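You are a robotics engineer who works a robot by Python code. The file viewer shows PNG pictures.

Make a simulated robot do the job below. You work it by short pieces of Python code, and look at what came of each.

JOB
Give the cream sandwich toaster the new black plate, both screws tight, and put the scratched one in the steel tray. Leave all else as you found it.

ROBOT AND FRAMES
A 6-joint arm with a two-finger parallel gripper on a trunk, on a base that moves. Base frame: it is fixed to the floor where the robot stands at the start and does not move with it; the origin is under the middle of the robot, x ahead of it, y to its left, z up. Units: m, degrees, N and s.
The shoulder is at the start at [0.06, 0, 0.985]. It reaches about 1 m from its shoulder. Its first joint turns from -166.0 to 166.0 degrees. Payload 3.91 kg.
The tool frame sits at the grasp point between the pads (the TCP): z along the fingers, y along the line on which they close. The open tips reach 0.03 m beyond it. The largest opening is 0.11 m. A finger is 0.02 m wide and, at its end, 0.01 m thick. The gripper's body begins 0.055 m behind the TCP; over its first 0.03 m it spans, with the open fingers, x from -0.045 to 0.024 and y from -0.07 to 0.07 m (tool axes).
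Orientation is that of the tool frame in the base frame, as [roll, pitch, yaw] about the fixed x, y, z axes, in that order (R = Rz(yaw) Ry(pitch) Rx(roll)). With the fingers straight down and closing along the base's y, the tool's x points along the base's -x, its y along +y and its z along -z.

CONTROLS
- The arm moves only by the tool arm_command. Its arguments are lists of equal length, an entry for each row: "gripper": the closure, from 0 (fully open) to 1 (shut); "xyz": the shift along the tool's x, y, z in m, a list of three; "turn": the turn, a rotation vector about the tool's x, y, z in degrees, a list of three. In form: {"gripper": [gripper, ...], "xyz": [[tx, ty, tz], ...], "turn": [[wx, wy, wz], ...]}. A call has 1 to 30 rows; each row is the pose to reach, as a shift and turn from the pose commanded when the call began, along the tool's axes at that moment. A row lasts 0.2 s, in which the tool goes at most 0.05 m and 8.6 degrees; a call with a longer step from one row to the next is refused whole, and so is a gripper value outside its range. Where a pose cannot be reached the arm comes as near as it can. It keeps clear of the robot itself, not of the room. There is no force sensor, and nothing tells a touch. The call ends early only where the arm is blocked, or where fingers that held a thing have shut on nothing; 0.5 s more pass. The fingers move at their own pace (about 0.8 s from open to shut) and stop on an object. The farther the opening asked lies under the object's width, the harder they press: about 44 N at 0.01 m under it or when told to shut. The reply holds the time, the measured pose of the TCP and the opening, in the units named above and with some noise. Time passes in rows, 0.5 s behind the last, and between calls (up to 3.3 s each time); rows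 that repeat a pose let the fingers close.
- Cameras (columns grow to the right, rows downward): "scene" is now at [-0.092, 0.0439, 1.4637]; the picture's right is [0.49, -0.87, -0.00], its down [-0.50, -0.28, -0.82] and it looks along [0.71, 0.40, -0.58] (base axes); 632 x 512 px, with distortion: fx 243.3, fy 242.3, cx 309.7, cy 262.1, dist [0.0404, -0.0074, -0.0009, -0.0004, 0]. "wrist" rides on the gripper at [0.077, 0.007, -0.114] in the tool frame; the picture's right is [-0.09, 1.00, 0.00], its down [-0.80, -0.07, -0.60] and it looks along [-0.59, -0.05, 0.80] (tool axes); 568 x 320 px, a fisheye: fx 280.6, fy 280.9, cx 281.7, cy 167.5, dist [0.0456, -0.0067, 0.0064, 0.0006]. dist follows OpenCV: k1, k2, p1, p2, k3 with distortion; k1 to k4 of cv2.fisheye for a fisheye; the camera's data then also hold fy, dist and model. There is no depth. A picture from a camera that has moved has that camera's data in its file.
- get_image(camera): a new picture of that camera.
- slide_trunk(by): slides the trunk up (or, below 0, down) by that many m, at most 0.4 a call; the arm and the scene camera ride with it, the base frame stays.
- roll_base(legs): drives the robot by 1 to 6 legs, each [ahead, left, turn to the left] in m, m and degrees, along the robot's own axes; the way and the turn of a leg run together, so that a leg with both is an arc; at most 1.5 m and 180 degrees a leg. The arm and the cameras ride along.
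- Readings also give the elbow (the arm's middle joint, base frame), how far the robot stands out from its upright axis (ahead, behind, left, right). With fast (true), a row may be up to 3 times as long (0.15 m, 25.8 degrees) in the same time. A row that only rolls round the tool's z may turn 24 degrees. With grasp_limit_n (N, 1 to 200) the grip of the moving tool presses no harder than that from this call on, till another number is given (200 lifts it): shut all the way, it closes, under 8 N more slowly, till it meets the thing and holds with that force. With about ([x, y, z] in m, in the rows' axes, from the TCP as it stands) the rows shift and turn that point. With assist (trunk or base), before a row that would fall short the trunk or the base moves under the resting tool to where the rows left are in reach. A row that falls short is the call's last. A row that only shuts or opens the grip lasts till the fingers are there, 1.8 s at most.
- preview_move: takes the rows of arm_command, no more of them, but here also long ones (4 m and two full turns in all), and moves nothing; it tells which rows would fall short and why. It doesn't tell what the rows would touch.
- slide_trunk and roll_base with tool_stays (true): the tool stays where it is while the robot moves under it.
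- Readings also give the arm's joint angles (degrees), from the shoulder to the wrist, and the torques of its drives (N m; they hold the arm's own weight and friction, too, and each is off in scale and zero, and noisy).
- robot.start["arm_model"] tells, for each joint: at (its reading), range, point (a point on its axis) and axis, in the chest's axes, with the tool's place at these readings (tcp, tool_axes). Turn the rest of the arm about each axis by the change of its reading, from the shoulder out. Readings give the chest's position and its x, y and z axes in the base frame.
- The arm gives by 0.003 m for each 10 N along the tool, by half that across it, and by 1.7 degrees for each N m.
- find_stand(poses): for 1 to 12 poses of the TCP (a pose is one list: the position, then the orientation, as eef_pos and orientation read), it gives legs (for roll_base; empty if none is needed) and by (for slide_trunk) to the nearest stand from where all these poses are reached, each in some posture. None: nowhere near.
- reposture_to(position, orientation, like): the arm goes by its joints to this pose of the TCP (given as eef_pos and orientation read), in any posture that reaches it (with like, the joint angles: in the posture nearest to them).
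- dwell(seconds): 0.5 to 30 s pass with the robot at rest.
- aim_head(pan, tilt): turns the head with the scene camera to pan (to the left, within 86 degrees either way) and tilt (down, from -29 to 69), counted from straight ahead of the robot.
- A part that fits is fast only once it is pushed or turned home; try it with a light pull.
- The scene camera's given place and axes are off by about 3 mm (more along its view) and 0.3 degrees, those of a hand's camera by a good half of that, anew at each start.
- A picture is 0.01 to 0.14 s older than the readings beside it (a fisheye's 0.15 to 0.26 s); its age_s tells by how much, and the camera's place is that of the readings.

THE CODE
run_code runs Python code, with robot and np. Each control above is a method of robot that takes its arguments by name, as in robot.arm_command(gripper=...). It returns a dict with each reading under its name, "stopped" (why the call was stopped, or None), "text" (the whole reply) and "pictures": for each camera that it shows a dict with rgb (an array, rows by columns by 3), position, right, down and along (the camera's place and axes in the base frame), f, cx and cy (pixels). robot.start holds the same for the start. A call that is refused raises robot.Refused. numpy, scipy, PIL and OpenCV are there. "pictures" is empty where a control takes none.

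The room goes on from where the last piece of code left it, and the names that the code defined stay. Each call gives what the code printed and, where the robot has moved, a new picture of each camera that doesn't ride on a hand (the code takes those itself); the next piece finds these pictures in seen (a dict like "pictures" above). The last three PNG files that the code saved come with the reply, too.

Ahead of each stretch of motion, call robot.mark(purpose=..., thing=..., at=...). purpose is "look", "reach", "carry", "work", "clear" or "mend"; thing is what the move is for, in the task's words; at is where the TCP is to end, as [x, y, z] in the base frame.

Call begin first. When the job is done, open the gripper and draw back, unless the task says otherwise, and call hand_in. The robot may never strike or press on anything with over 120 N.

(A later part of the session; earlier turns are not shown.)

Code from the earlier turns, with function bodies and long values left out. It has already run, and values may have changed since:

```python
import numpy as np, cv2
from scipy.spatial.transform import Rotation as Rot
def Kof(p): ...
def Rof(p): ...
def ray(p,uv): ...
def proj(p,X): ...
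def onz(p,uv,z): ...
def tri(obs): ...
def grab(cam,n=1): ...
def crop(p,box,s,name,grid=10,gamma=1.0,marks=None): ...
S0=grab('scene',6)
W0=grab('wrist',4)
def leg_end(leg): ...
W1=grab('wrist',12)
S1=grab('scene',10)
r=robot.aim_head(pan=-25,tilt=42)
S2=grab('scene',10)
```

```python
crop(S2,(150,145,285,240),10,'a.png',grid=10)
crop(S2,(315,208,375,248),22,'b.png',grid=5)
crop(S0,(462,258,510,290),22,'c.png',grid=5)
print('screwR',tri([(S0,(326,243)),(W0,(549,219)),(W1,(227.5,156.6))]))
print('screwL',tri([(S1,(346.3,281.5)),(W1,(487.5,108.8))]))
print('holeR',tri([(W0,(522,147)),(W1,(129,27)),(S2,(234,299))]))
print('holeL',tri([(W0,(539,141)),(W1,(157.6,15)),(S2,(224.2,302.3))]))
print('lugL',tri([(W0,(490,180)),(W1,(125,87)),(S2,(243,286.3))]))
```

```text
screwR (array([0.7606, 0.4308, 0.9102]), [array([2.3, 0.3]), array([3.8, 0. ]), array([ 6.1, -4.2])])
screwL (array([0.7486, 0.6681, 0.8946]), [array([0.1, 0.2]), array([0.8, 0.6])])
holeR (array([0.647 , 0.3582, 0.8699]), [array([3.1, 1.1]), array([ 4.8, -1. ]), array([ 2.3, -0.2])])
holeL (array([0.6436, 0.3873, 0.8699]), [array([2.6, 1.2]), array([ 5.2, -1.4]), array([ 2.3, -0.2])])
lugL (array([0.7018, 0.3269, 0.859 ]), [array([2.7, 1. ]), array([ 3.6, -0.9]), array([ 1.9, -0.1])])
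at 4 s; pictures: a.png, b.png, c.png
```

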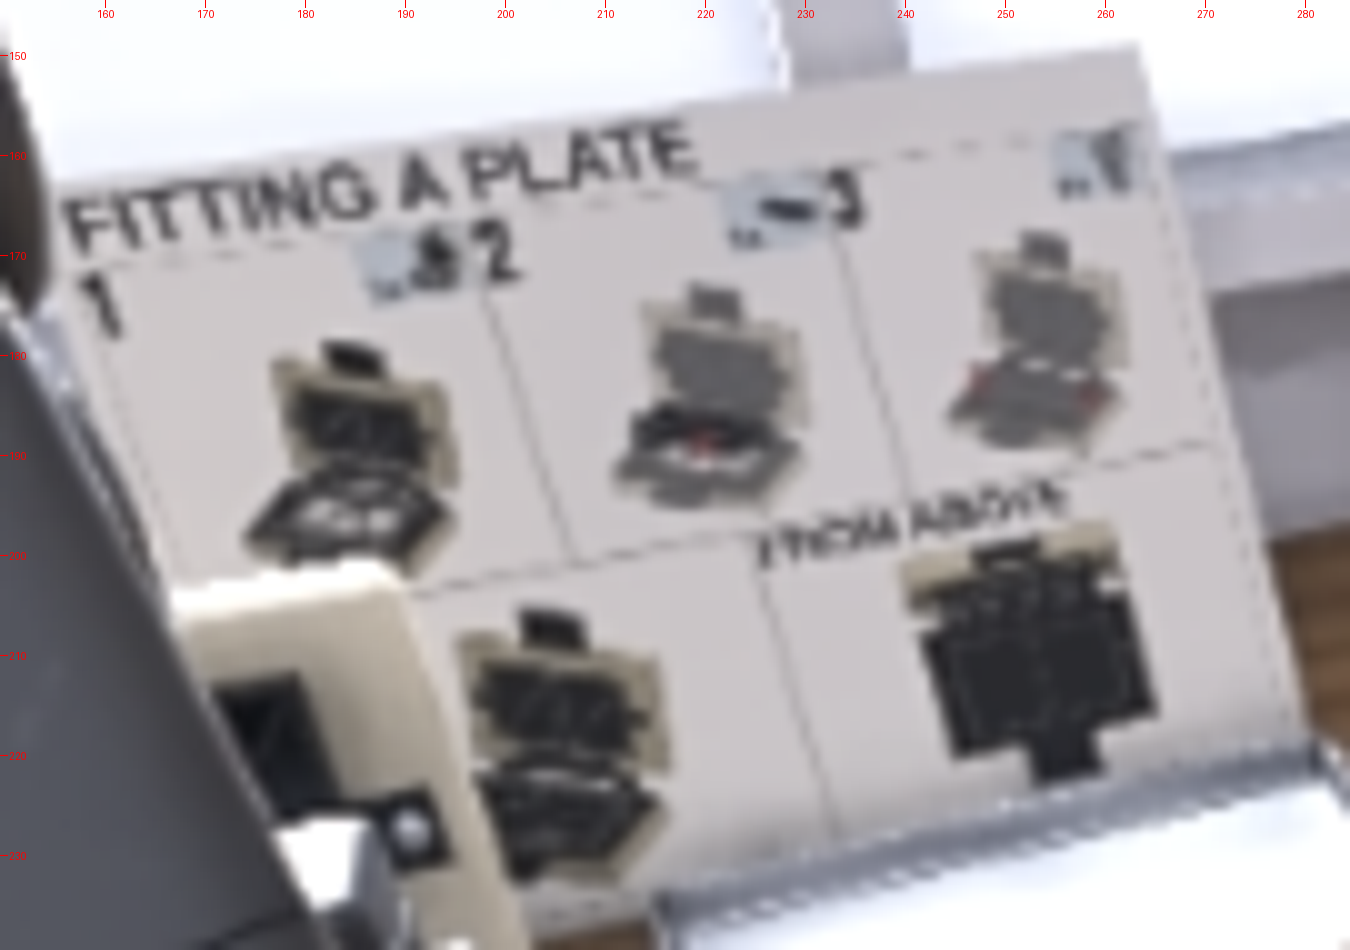

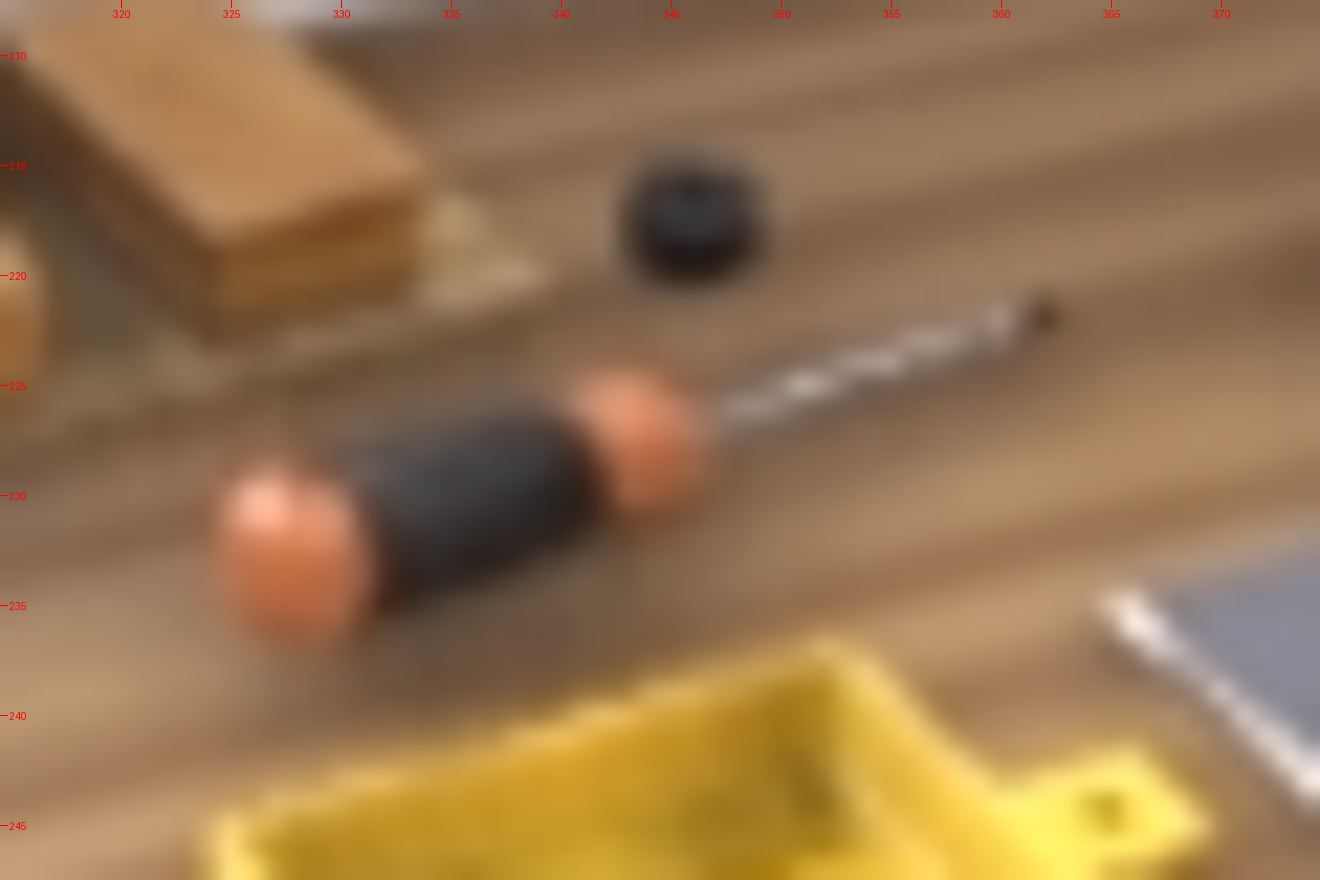

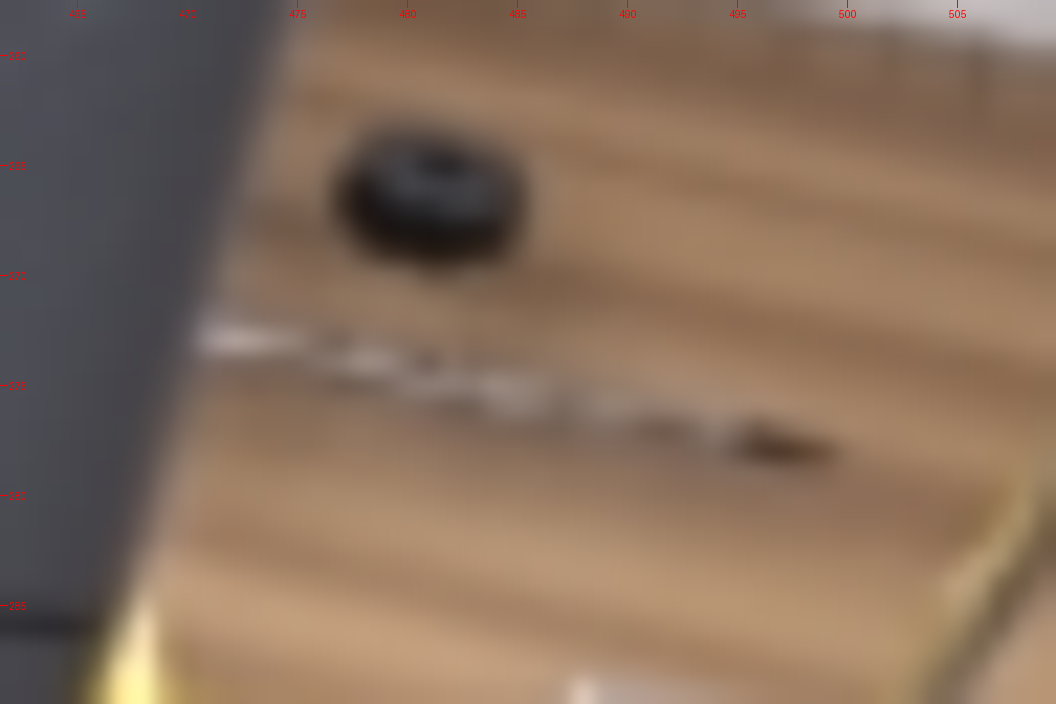

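```python
print('holeR',tri([(W1,(129,27)),(S2,(234,299))]),tri([(W0,(522,147)),(S0,(330,269))]))
print('holeL',tri([(W1,(157.6,15)),(S2,(224.2,302.3))]),tri([(W0,(539,141)),(S0,(323,267.3))]))
print('lugL',tri([(W1,(125,87)),(S2,(243,286.3))]),tri([(W0,(490,180)),(S0,(342.2,266.5))]))
print('lugL ss',tri([(S0,(342.2,266.5)),(S2,(243,286.3))]))
print('holeR ss',tri([(S0,(330,269)),(S2,(234,299))]))
print('nut',tri([(S0,(481,266.5)),(S2,(345.9,217.7))]))
print('tip',tri([(S0,(499.3,278.1)),(S2,(362.7,221.7))]))
print('cap',tri([(W1,(9,223.5)),(S2,(327.8,232.7))]))
for i in range(5):
    w=robot.get_image(camera='wrist')['pictures']['wrist']; print(w['position'],w['right'],w['along'])
print(W0['position'],W1['position'])
```

```text
holeR (array([0.6443, 0.3616, 0.8783]), [array([ 2.8, -3.4]), array([ 0.7, -1. ])]) (array([0.6597, 0.3711, 0.8535]), [array([0.5, 0.6]), array([0. , 0.2])])
holeL (array([0.6414, 0.3898, 0.8778]), [array([ 3.5, -3.7]), array([ 0.9, -1.1])]) (array([0.6552, 0.4016, 0.8543]), [array([0.4, 0.6]), array([0. , 0.2])])
lugL (array([0.6976, 0.3309, 0.8679]), [array([ 1.5, -2.4]), array([ 0.4, -0.8])]) (array([0.7214, 0.3412, 0.8384]), [array([0.2, 0.4]), array([-0. ,  0.2])])
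lugL ss (array([0.7064, 0.3342, 0.8531]), [array([ 0.4, -0.3]), array([-0.2,  0.6])])
holeR ss (array([0.653 , 0.3667, 0.8623]), [array([ 0.4, -0.3]), array([-0.2,  0.6])])
nut (array([ 0.9816, -0.1678,  0.8571]), [array([ 0.1, -0.1]), array([-0. ,  0.1])])
tip (array([ 0.9346, -0.2296,  0.8519]), [array([-0.,  0.]), array([ 0., -0.])])
cap (array([ 0.8683, -0.0319,  0.8795]), [array([-0.1,  0.5]), array([0. , 0.2])])
[0.6407 0.4871 1.1024] [ 0.1214  0.9926 -0.0003] [ 0.5884 -0.0721 -0.8054]
[0.6407 0.4871 1.1024] [ 0.1214  0.9926 -0.0003] [ 0.5884 -0.0721 -0.8054]
[0.6407 0.4871 1.1024] [ 0.1214  0.9926 -0.0003] [ 0.5884 -0.0721 -0.8054]
[0.6407 0.4871 1.1024] [ 0.1214  0.9926 -0.0003] [ 0.5884 -0.0721 -0.8054]
[0.6407 0.4871 1.1024] [ 0.1214  0.9926 -0.0003] [ 0.5884 -0.0721 -0.8054]
[0.4416 0.0954 1.1016] [0.64   0.486  1.1028]
at 4 s; pictures: none, as the robot has not moved
```

```python
from scipy.spatial.transform import Slerp
from scipy.optimize import least_squares
AM=robot.start['arm_model']
def mk(p,R): T=np.eye(4);T[:3,:3]=R;T[:3,3]=p;return T
def Tof(r): return mk(r['eef_pos'],Rot.from_euler('xyz',r['orientation'],degrees=True).as_matrix())
def chest(r):
    M=np.array(r['chest axes']).T;u,s,vt=np.linalg.svd(M);return mk(r['chest position'],u@vt)
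def fk(q,pts=False):
    T=np.eye(4);P=[]
    for i in range(7):
        a=np.array(AM['axis'][i]);p=np.array(AM['point'][i]);P.append((T@np.r_[p,1])[:3])
        if np.linalg.norm(a)<.5: continue
        R=Rot.from_rotvec(a/np.linalg.norm(a)*np.radians(q[i]-AM['at'][i])).as_matrix()
        T=T@mk(p-R@p,R)
    M=np.array(AM['tool_axes']).T;u,s,vt=np.linalg.svd(M)
    T=T@mk(AM['tcp'],u@vt)
    return (T,P) if pts else T
def ik(T,q0):
    Tl=np.linalg.inv(CH)@T; idx=[0,1,3,4,5,6]
    def f(x):
        q=np.zeros(7);q[idx]=x;F=fk(q)
        return np.r_[(F[:3,3]-Tl[:3,3])*5,Rot.from_matrix(F[:3,:3].T@Tl[:3,:3]).as_rotvec()]
    s=least_squares(f,np.array(q0)[idx]);q=np.zeros(7);q[idx]=s.x;return q,np.abs(s.fun).max()
CH=chest(r); last=r
print(CH@fk(r['joint angles'])); print(Tof(r))
def down(yaw): return Rot.from_euler('xyz',[180,0,yaw],degrees=True).as_matrix()
def slant(az,el):
    d=np.array([np.cos(np.radians(az)),np.sin(np.radians(az)),0]);u=np.array([0,0,1.]);c,s=np.cos(np.radians(el)),np.sin(np.radians(el))
    z=c*d-s*u;x=s*d+c*u;return np.array([x,np.cross(z,x),z]).T
def interp(A,B,s):
    rv=Rot.from_matrix(A[:3,:3].T@B[:3,:3]).as_rotvec()
    return mk(A[:3,3]*(1-s)+B[:3,3]*s,A[:3,:3]@Rot.from_rotvec(rv*s).as_matrix())
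Tc=mk([0.7174,0.478,0.9875],Rot.from_euler('xyz',[-180,-0.07,178.05],degrees=True).as_matrix()); Gc=0.0
cap=onz(S2,(327.8,232.7),0.862);tip=onz(S2,(362.7,221.7),0.86);print(cap,tip,np.degrees(np.arctan2(*(tip-cap)[[1,0]])))
H=mk([0.885,0.0,1.0],slant(-80,30))
q=r['joint angles']
for s in np.linspace(0,1,9):
    q,e=ik(interp(Tc,H,s),q);print(q.round(0),round(e,4),(CH@np.r_[fk(q,True)[1][5],1])[:3])
print(ik(mk([0.89,-0.03,0.87],slant(-80,27)),q))
```

```text
[[-0.9994  0.0339 -0.0015  0.716 ]
 [ 0.0339  0.9994 -0.0008  0.4785]
 [ 0.0015 -0.0008 -1.      0.9884]
 [ 0.      0.      0.      1.    ]]
[[-0.9994  0.0332 -0.0017  0.7178]
 [ 0.0332  0.9995  0.0001  0.479 ]
 [ 0.0017 -0.     -1.      0.988 ]
 [ 0.      0.      0.      1.    ]]
[ 0.8927 -0.0426  0.862 ] [ 0.9236 -0.2224  0.86  ] -80.25759519126271
[-18.  28.   0.  87.   0.  65.  26.] 0.0 [0.7176 0.4779 1.1925]
[-12.  31.   0.  83.  -5.  73.  10.] 0.0 [0.756  0.4429 1.1918]
[ -7.  35.   0.  79. -13.  78.  -4.] 0.0 [0.7888 0.4103 1.1868]
[ -3.  38.   0.  77. -21.  80. -17.] 0.0 [0.8152 0.3785 1.1778]
[  1.  41.   0.  75. -31.  79. -30.] 0.0 [0.8349 0.3457 1.1655]
[  5.  44.   0.  74. -41.  76. -42.] 0.0 [0.8479 0.3103 1.1508]
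[ 10.  47.   0.  74. -52.  70. -52.] 0.0 [0.8549 0.2708 1.1347]
[ 15.  49.   0.  74. -63.  63. -61.] 0.0 [0.8566 0.226  1.1182]
[ 21.  51.   0.  73. -75.  54. -68.] 0.0 [0.8542 0.1749 1.1025]
(array([ 25.1032,  64.3463,   0.    ,  72.7039, -90.5316,  51.1577,
       -49.8873]), np.float64(2.935429677108914e-12))
at 4 s; pictures: none, as the robot has not moved
```

```python
LOG=[]
def send(Ts,gs=None,**kw):
    global Tc,Gc,last,CH
    if gs is None: gs=[Gc]*len(Ts)
    inv=np.linalg.inv(Tc);D=[inv@T for T in Ts]
    r=robot.arm_command(gripper=[float(g) for g in gs],xyz=[d[:3,3].tolist() for d in D],turn=[Rot.from_matrix(d[:3,:3]).as_rotvec(degrees=True).tolist() for d in D],**kw)
    Tc=Ts[-1].copy();Gc=float(gs[-1]);last=r;CH=chest(r);LOG.append((Tc.copy(),{k:v for k,v in r.items() if k!='pictures'}))
    rep(r);return r
def rep(r):
    M=Tof(r)
    print('t',r['time_s'],'pos',r['eef_pos'],'err mm',((M[:3,3]-Tc[:3,3])*1e3).round(1),'deg',Rot.from_matrix(M[:3,:3]@Tc[:3,:3].T).as_rotvec(degrees=True).round(2),'gap',r['finger_gap'],'\n   q',r['joint angles'],'tau',r['joint torques'],'chest z',r['chest position'][2], ('STOPPED '+str(r['stopped'])+r['text']) if r['stopped'] else '')
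def timed(fn,v=0.04,w=7.5,nmin=2):
    # sample a path fn(s) with a soft start and end, within the row limits
    ss=np.linspace(0,1,201);P=[fn(s) for s in ss]
    c=np.r_[0,np.cumsum([max(np.linalg.norm(b[:3,3]-a[:3,3])/v,np.degrees(Rot.from_matrix(a[:3,:3].T@b[:3,:3]).magnitude())/w,1e-9) for a,b in zip(P,P[1:])])]
    n=nmin
    while True:
        wts=np.minimum(1,np.minimum(np.arange(1,n+1),np.arange(n,0,-1))/2.5)
        if wts.sum()>=c[-1]: break
        n+=1
    return [fn(s) for s in np.interp(np.cumsum(wts)/wts.sum()*c[-1],c,ss)]
def go(T,g=None,v=0.04,w=7.5,nmin=2,via=None,**kw):
    A=Tc.copy()
    def fn(s):
        M=interp(A,T,s)
        if via is not None:
            pts=[A[:3,3]]+[np.array(x,float) for x in via]+[T[:3,3]]
            while len(pts)>1: pts=[a*(1-s)+b*s for a,b in zip(pts,pts[1:])]
            M[:3,3]=pts[0]
        return M
    Ts=timed(fn,v,w,nmin)
    gs=None if g is None else np.linspace(Gc,g,len(Ts)+1)[1:]
    return send(Ts,gs,**kw)
def wgrab(n=6):
    p=grab('wrist',n);p['Tc']=Tc.copy();p['Tm']=Tof(last);p['q']=last['joint angles'];p['CH']=CH.copy();return p
W1['Tc']=Tc.copy()
robot.mark(purpose='reach',thing="the screwdriver",at=[0.893,-0.045,0.875])
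r=go(interp(Tc,H,0.55),g=0.2)
print(r['pictures'].keys())
W2=wgrab();crop(W2,(0,0,568,320),2,'a.png',grid=50)
```

```text
t 7.4 pos [0.8074, 0.2145, 0.9948] err mm [-2.2 -0.6  0.4] deg [-0.18  0.17 -0.02] gap 0.0883 
   q [2.7, 42.1, 0.0, 75.2, -35.0, 78.3, -34.6] tau [-0.57, -32.41, 2.81, -5.81, -1.01, 0.49, -0.15] chest z 0.9862 
dict_keys([])
at 7 s; pictures: scene, a.png
```

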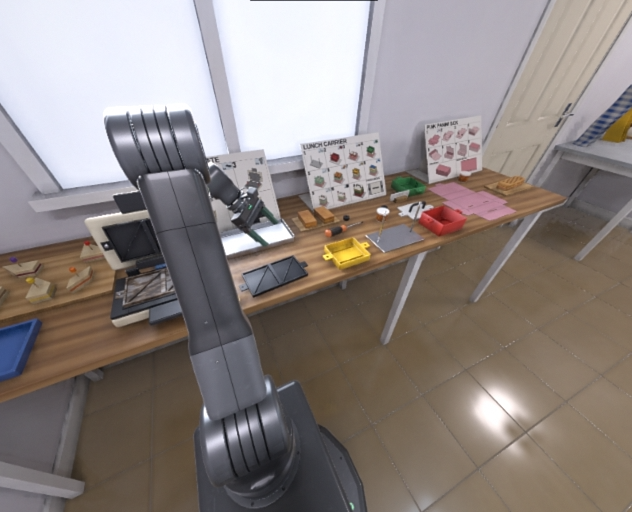

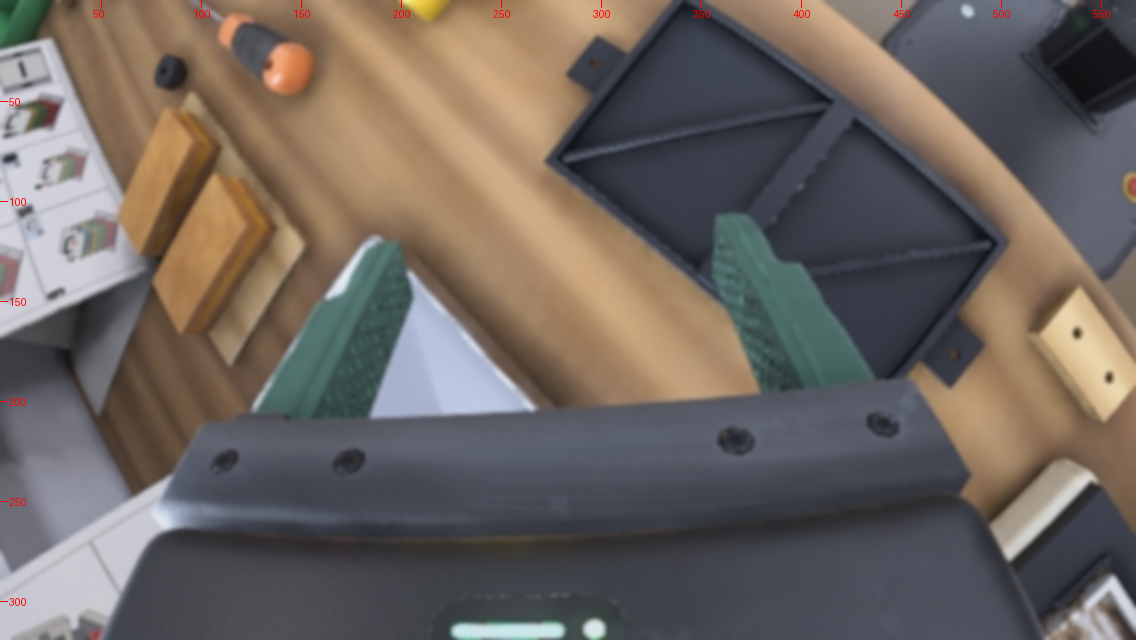

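```python
S3=grab('scene',8)
def blob(p,uv,rad=5,dark=True):
    g=p['rgb'].astype(float).mean(2);u,v=uv
    for it in range(6):
        ys,xs=np.mgrid[0:g.shape[0],0:g.shape[1]];d=np.hypot(xs-u,ys-v)
        bg=np.median(g[(d>rad-1)&(d<rad+.7)]);m=d<rad
        w=np.clip((bg-g[m]) if dark else (g[m]-bg),0,None);w=np.clip(w-.25*w.max(),0,None)
        u,v=(w*xs[m]).sum()/w.sum(),(w*ys[m]).sum()/w.sum()
    return np.array([u,v])
print(tri([(W1,blob(W1,(129,27))),(W2,blob(W2,(538,166)))]))
print(tri([(W1,blob(W1,(157.6,15))),(W2,blob(W2,(554,188.5)))]))
print(tri([(W1,(125,87)),(W2,(477,176.5))]))
print(tri([(W1,(9,223.5)),(W2,(144,34))]))
print(tri([(W1,(7,250)),(W2,(85,36))]))
crop(W2,(260,0,568,215),4,'a.png',grid=10,gamma=.7)
crop(W1,(0,0,200,200),6,'b.png',grid=10,gamma=.7)
```

```text
(array([0.6486, 0.3542, 0.8699]), [array([1.9, 1.9]), array([ 1.2, -2.2])])
(array([0.6455, 0.3837, 0.8701]), [array([1.9, 2. ]), array([ 1.2, -2.2])])
(array([0.7037, 0.3236, 0.859 ]), [array([1.5, 1.6]), array([ 1. , -2.1])])
(array([ 0.8799, -0.0523,  0.869 ]), [array([1.2, 0.8]), array([ 0.6, -2.1])])
(array([ 0.9707, -0.1764,  0.8644]), [array([1. , 0.7]), array([ 0.5, -1.7])])
at 7 s; pictures: a.png, b.png
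```

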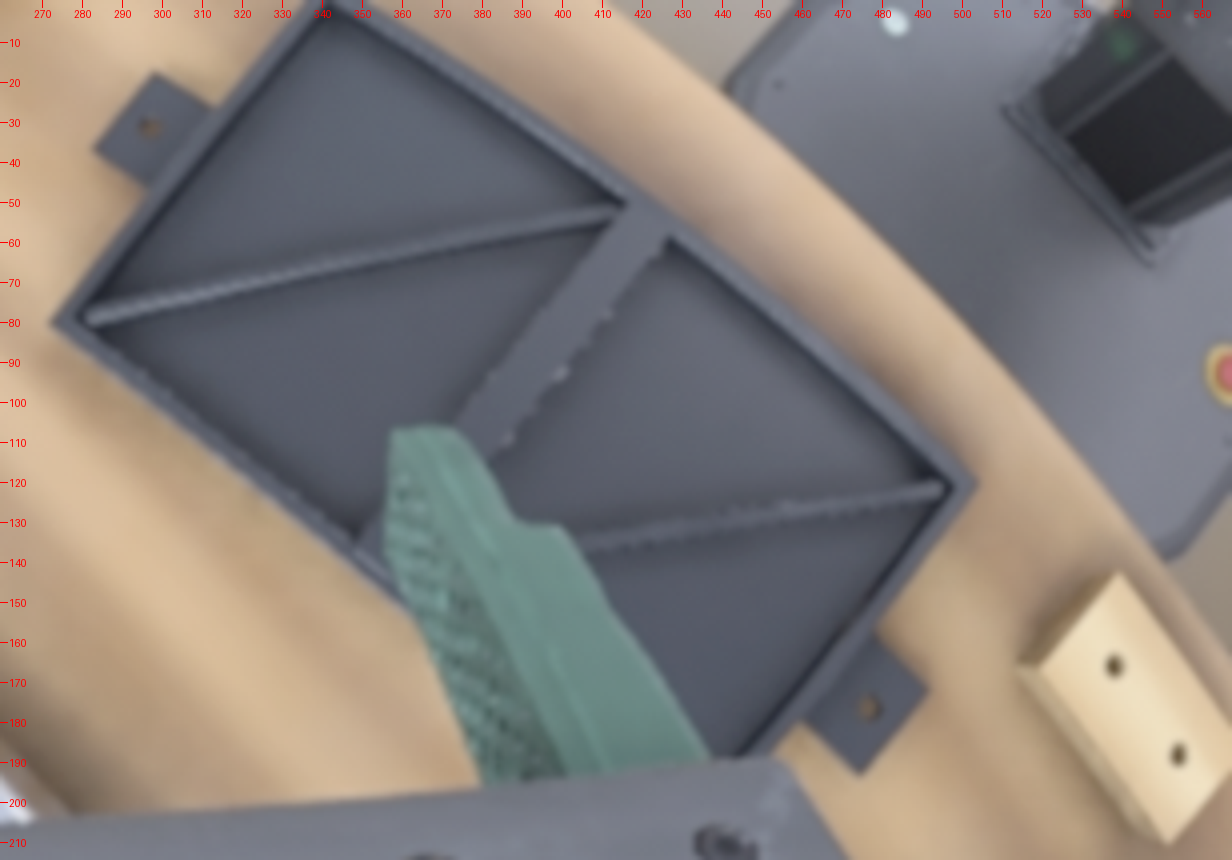

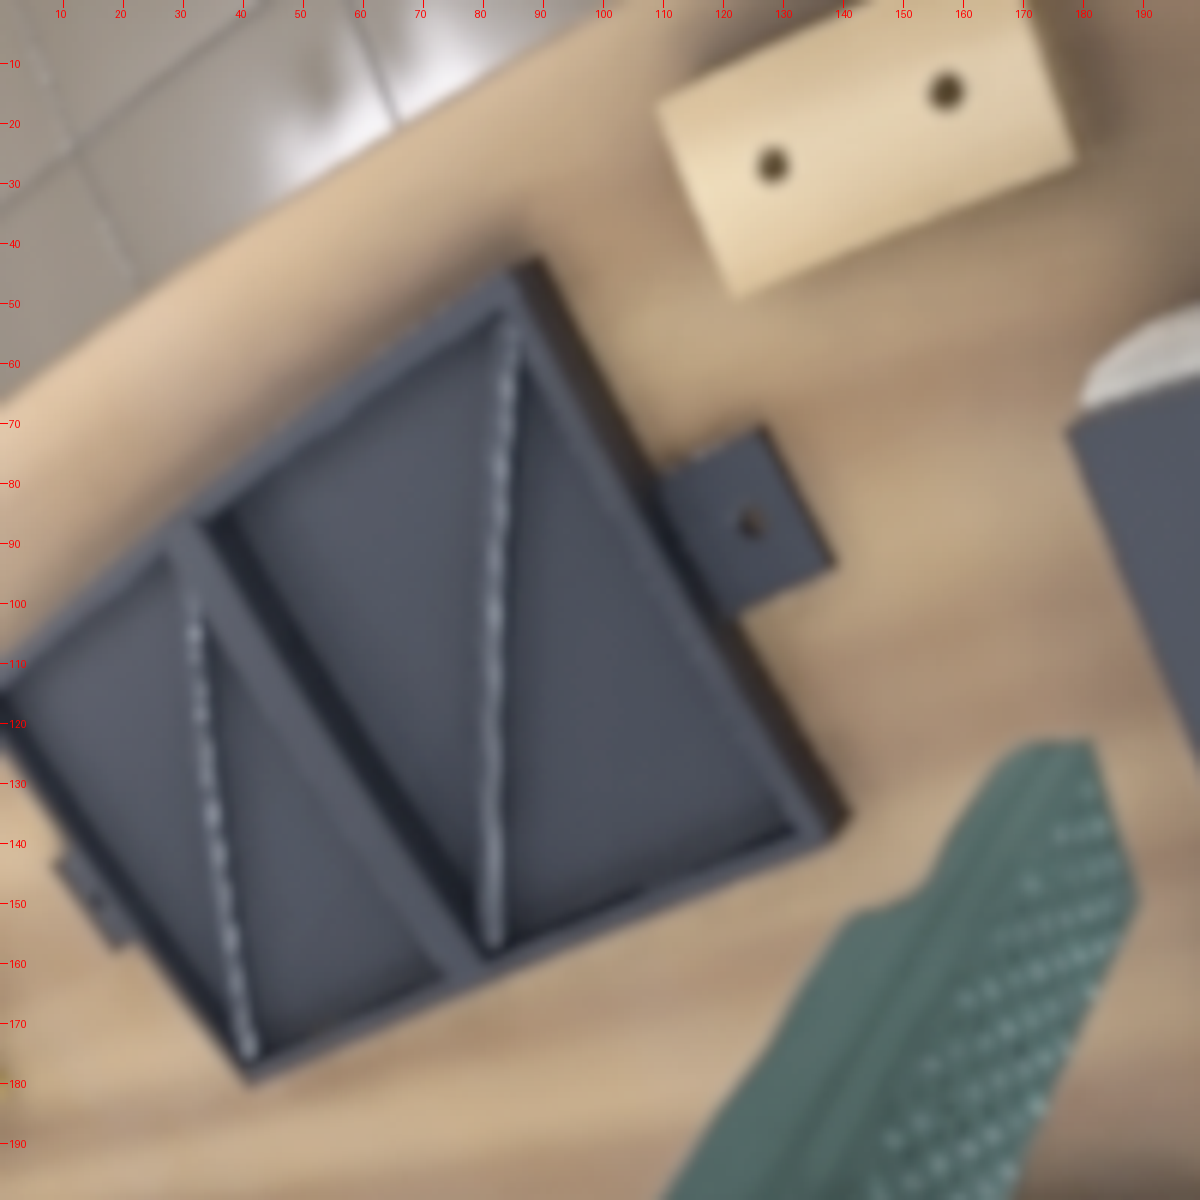

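```python
r=go(mk([0.875,-0.02,0.965],slant(-80,30)),g=0.48)
W3=wgrab();crop(W3,(0,0,568,320),2,'a.png',grid=50)
S4=grab('scene',8);crop(S4,(90,170,380,340),5,'b.png',grid=10)
crop(W3,(200,0,340,200),6,'c.png',grid=10)
```

```text
t 9.8 pos [0.8732, -0.0203, 0.9659] err mm [-1.8 -0.3  0.9] deg [ 0.  0. -0.] gap 0.0567 
   q [24.0, 52.9, 0.0, 75.8, -80.0, 50.9, -62.4] tau [-0.58, -37.8, 2.45, -5.6, -0.69, 0.5, -0.11] chest z 0.985
at 10 s; pictures: scene, a.png, b.png, c.png
```

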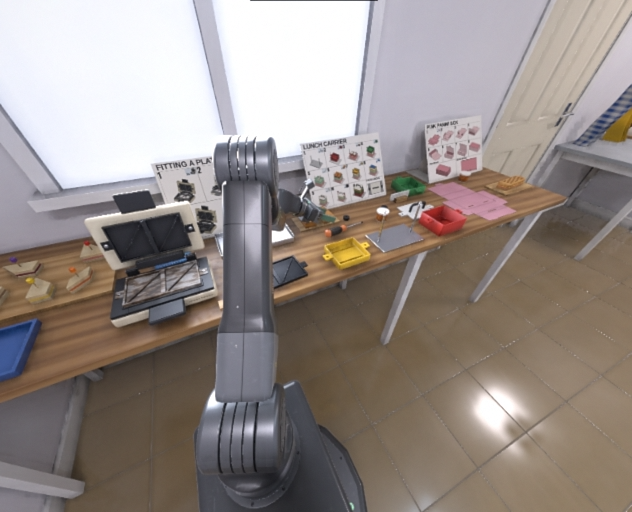

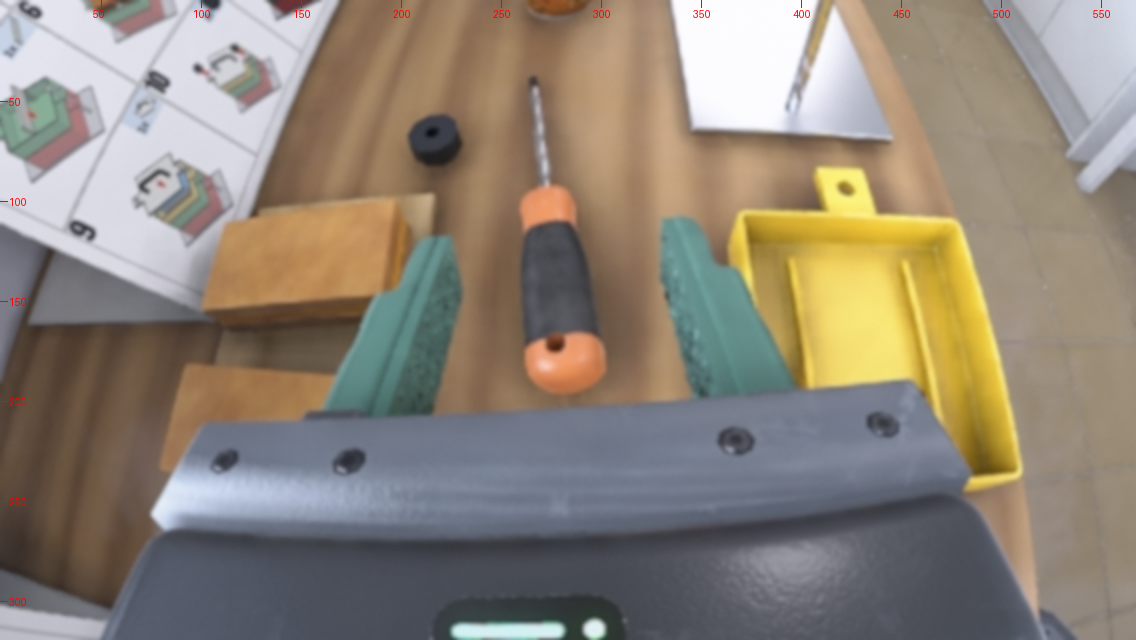

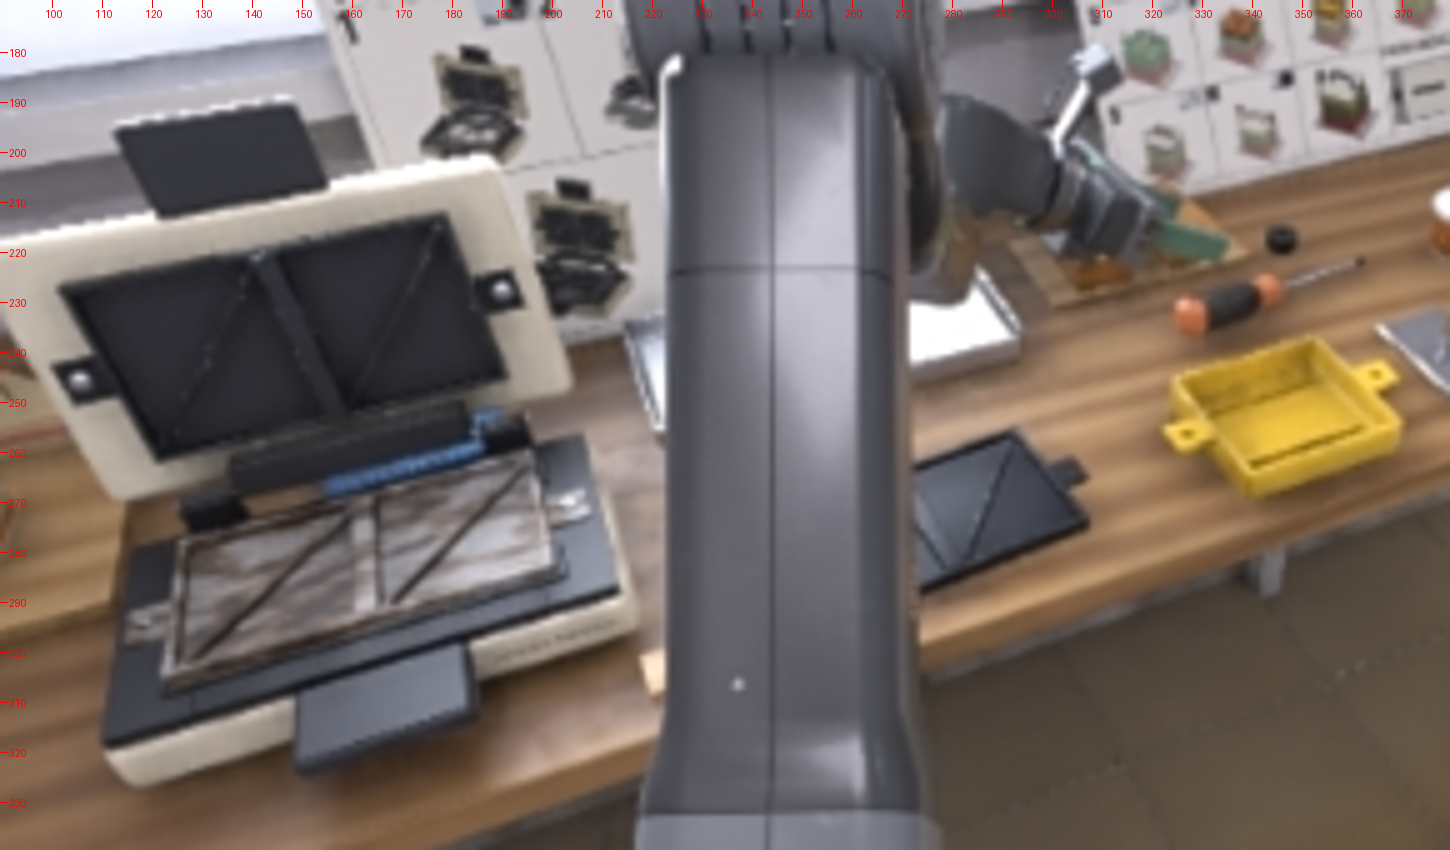

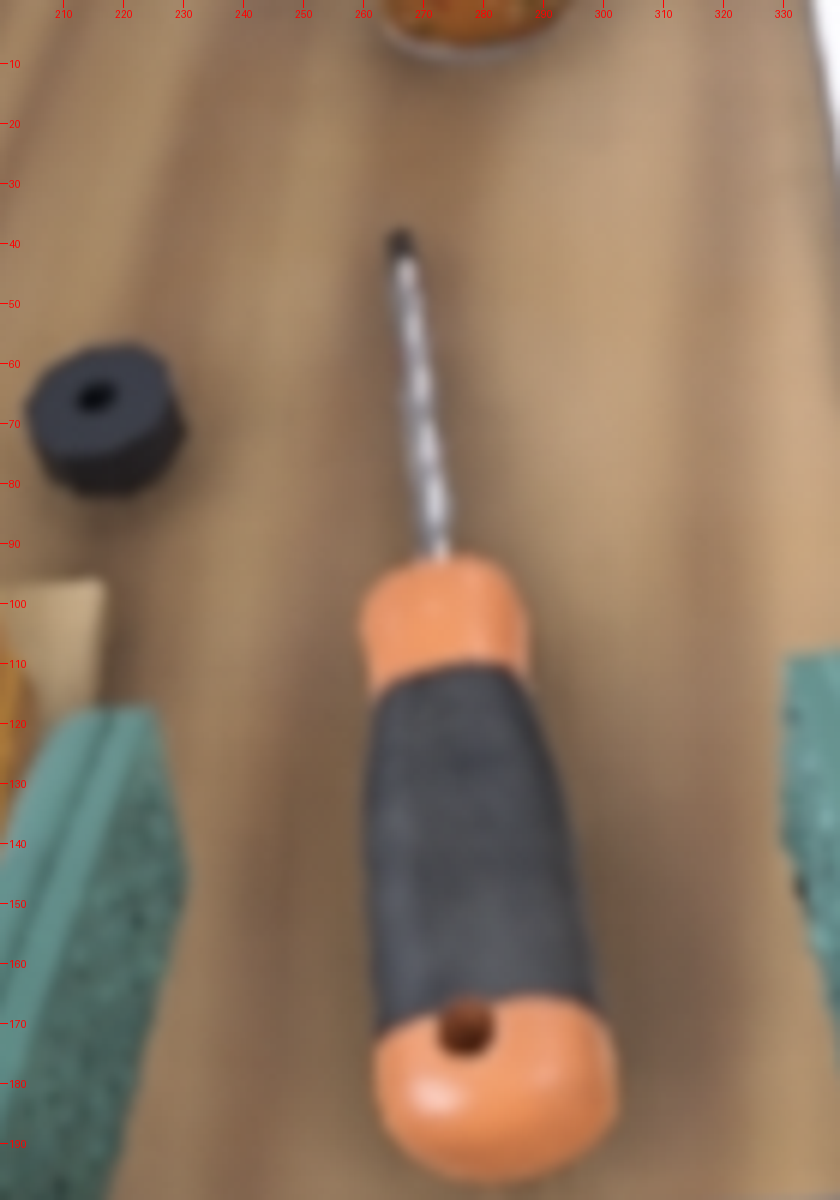

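```python
crop(W2,(0,0,180,190),7,'a.png',grid=10,gamma=.8)
crop(W3,(0,20,240,240),5,'b.png',grid=10,gamma=.8)
Tm=W3['Tm']
pts=[(Tm@np.array([x,y*0.0567/2,0.03,1]))[:3] for x in(-.01,.01) for y in (-1,1)]
print(proj(W3,pts))
crop(W3,(190,40,460,200),5,'c.png',grid=10,marks=proj(W3,pts))
for W in (W2,W3):
    print(np.linalg.inv(W['Tm'])@mk(W['position'],Rof(W)))
```

```text
[[232.8905 148.8806]
 [326.1179 141.8653]
 [226.6742 119.7353]
 [325.9662 111.66  ]]
[[-0.0878 -0.7999 -0.5937  0.0783]
 [ 0.9961 -0.0696 -0.0535  0.0059]
 [ 0.0015 -0.5961  0.8029 -0.1141]
 [ 0.      0.      0.      1.    ]]
[[-0.0876 -0.8008 -0.5925  0.0789]
 [ 0.9962 -0.0706 -0.0519  0.0094]
 [-0.0003 -0.5948  0.8039 -0.1132]
 [ 0.      0.      0.      1.    ]]
at 10 s; pictures: a.png, b.png, c.png
```

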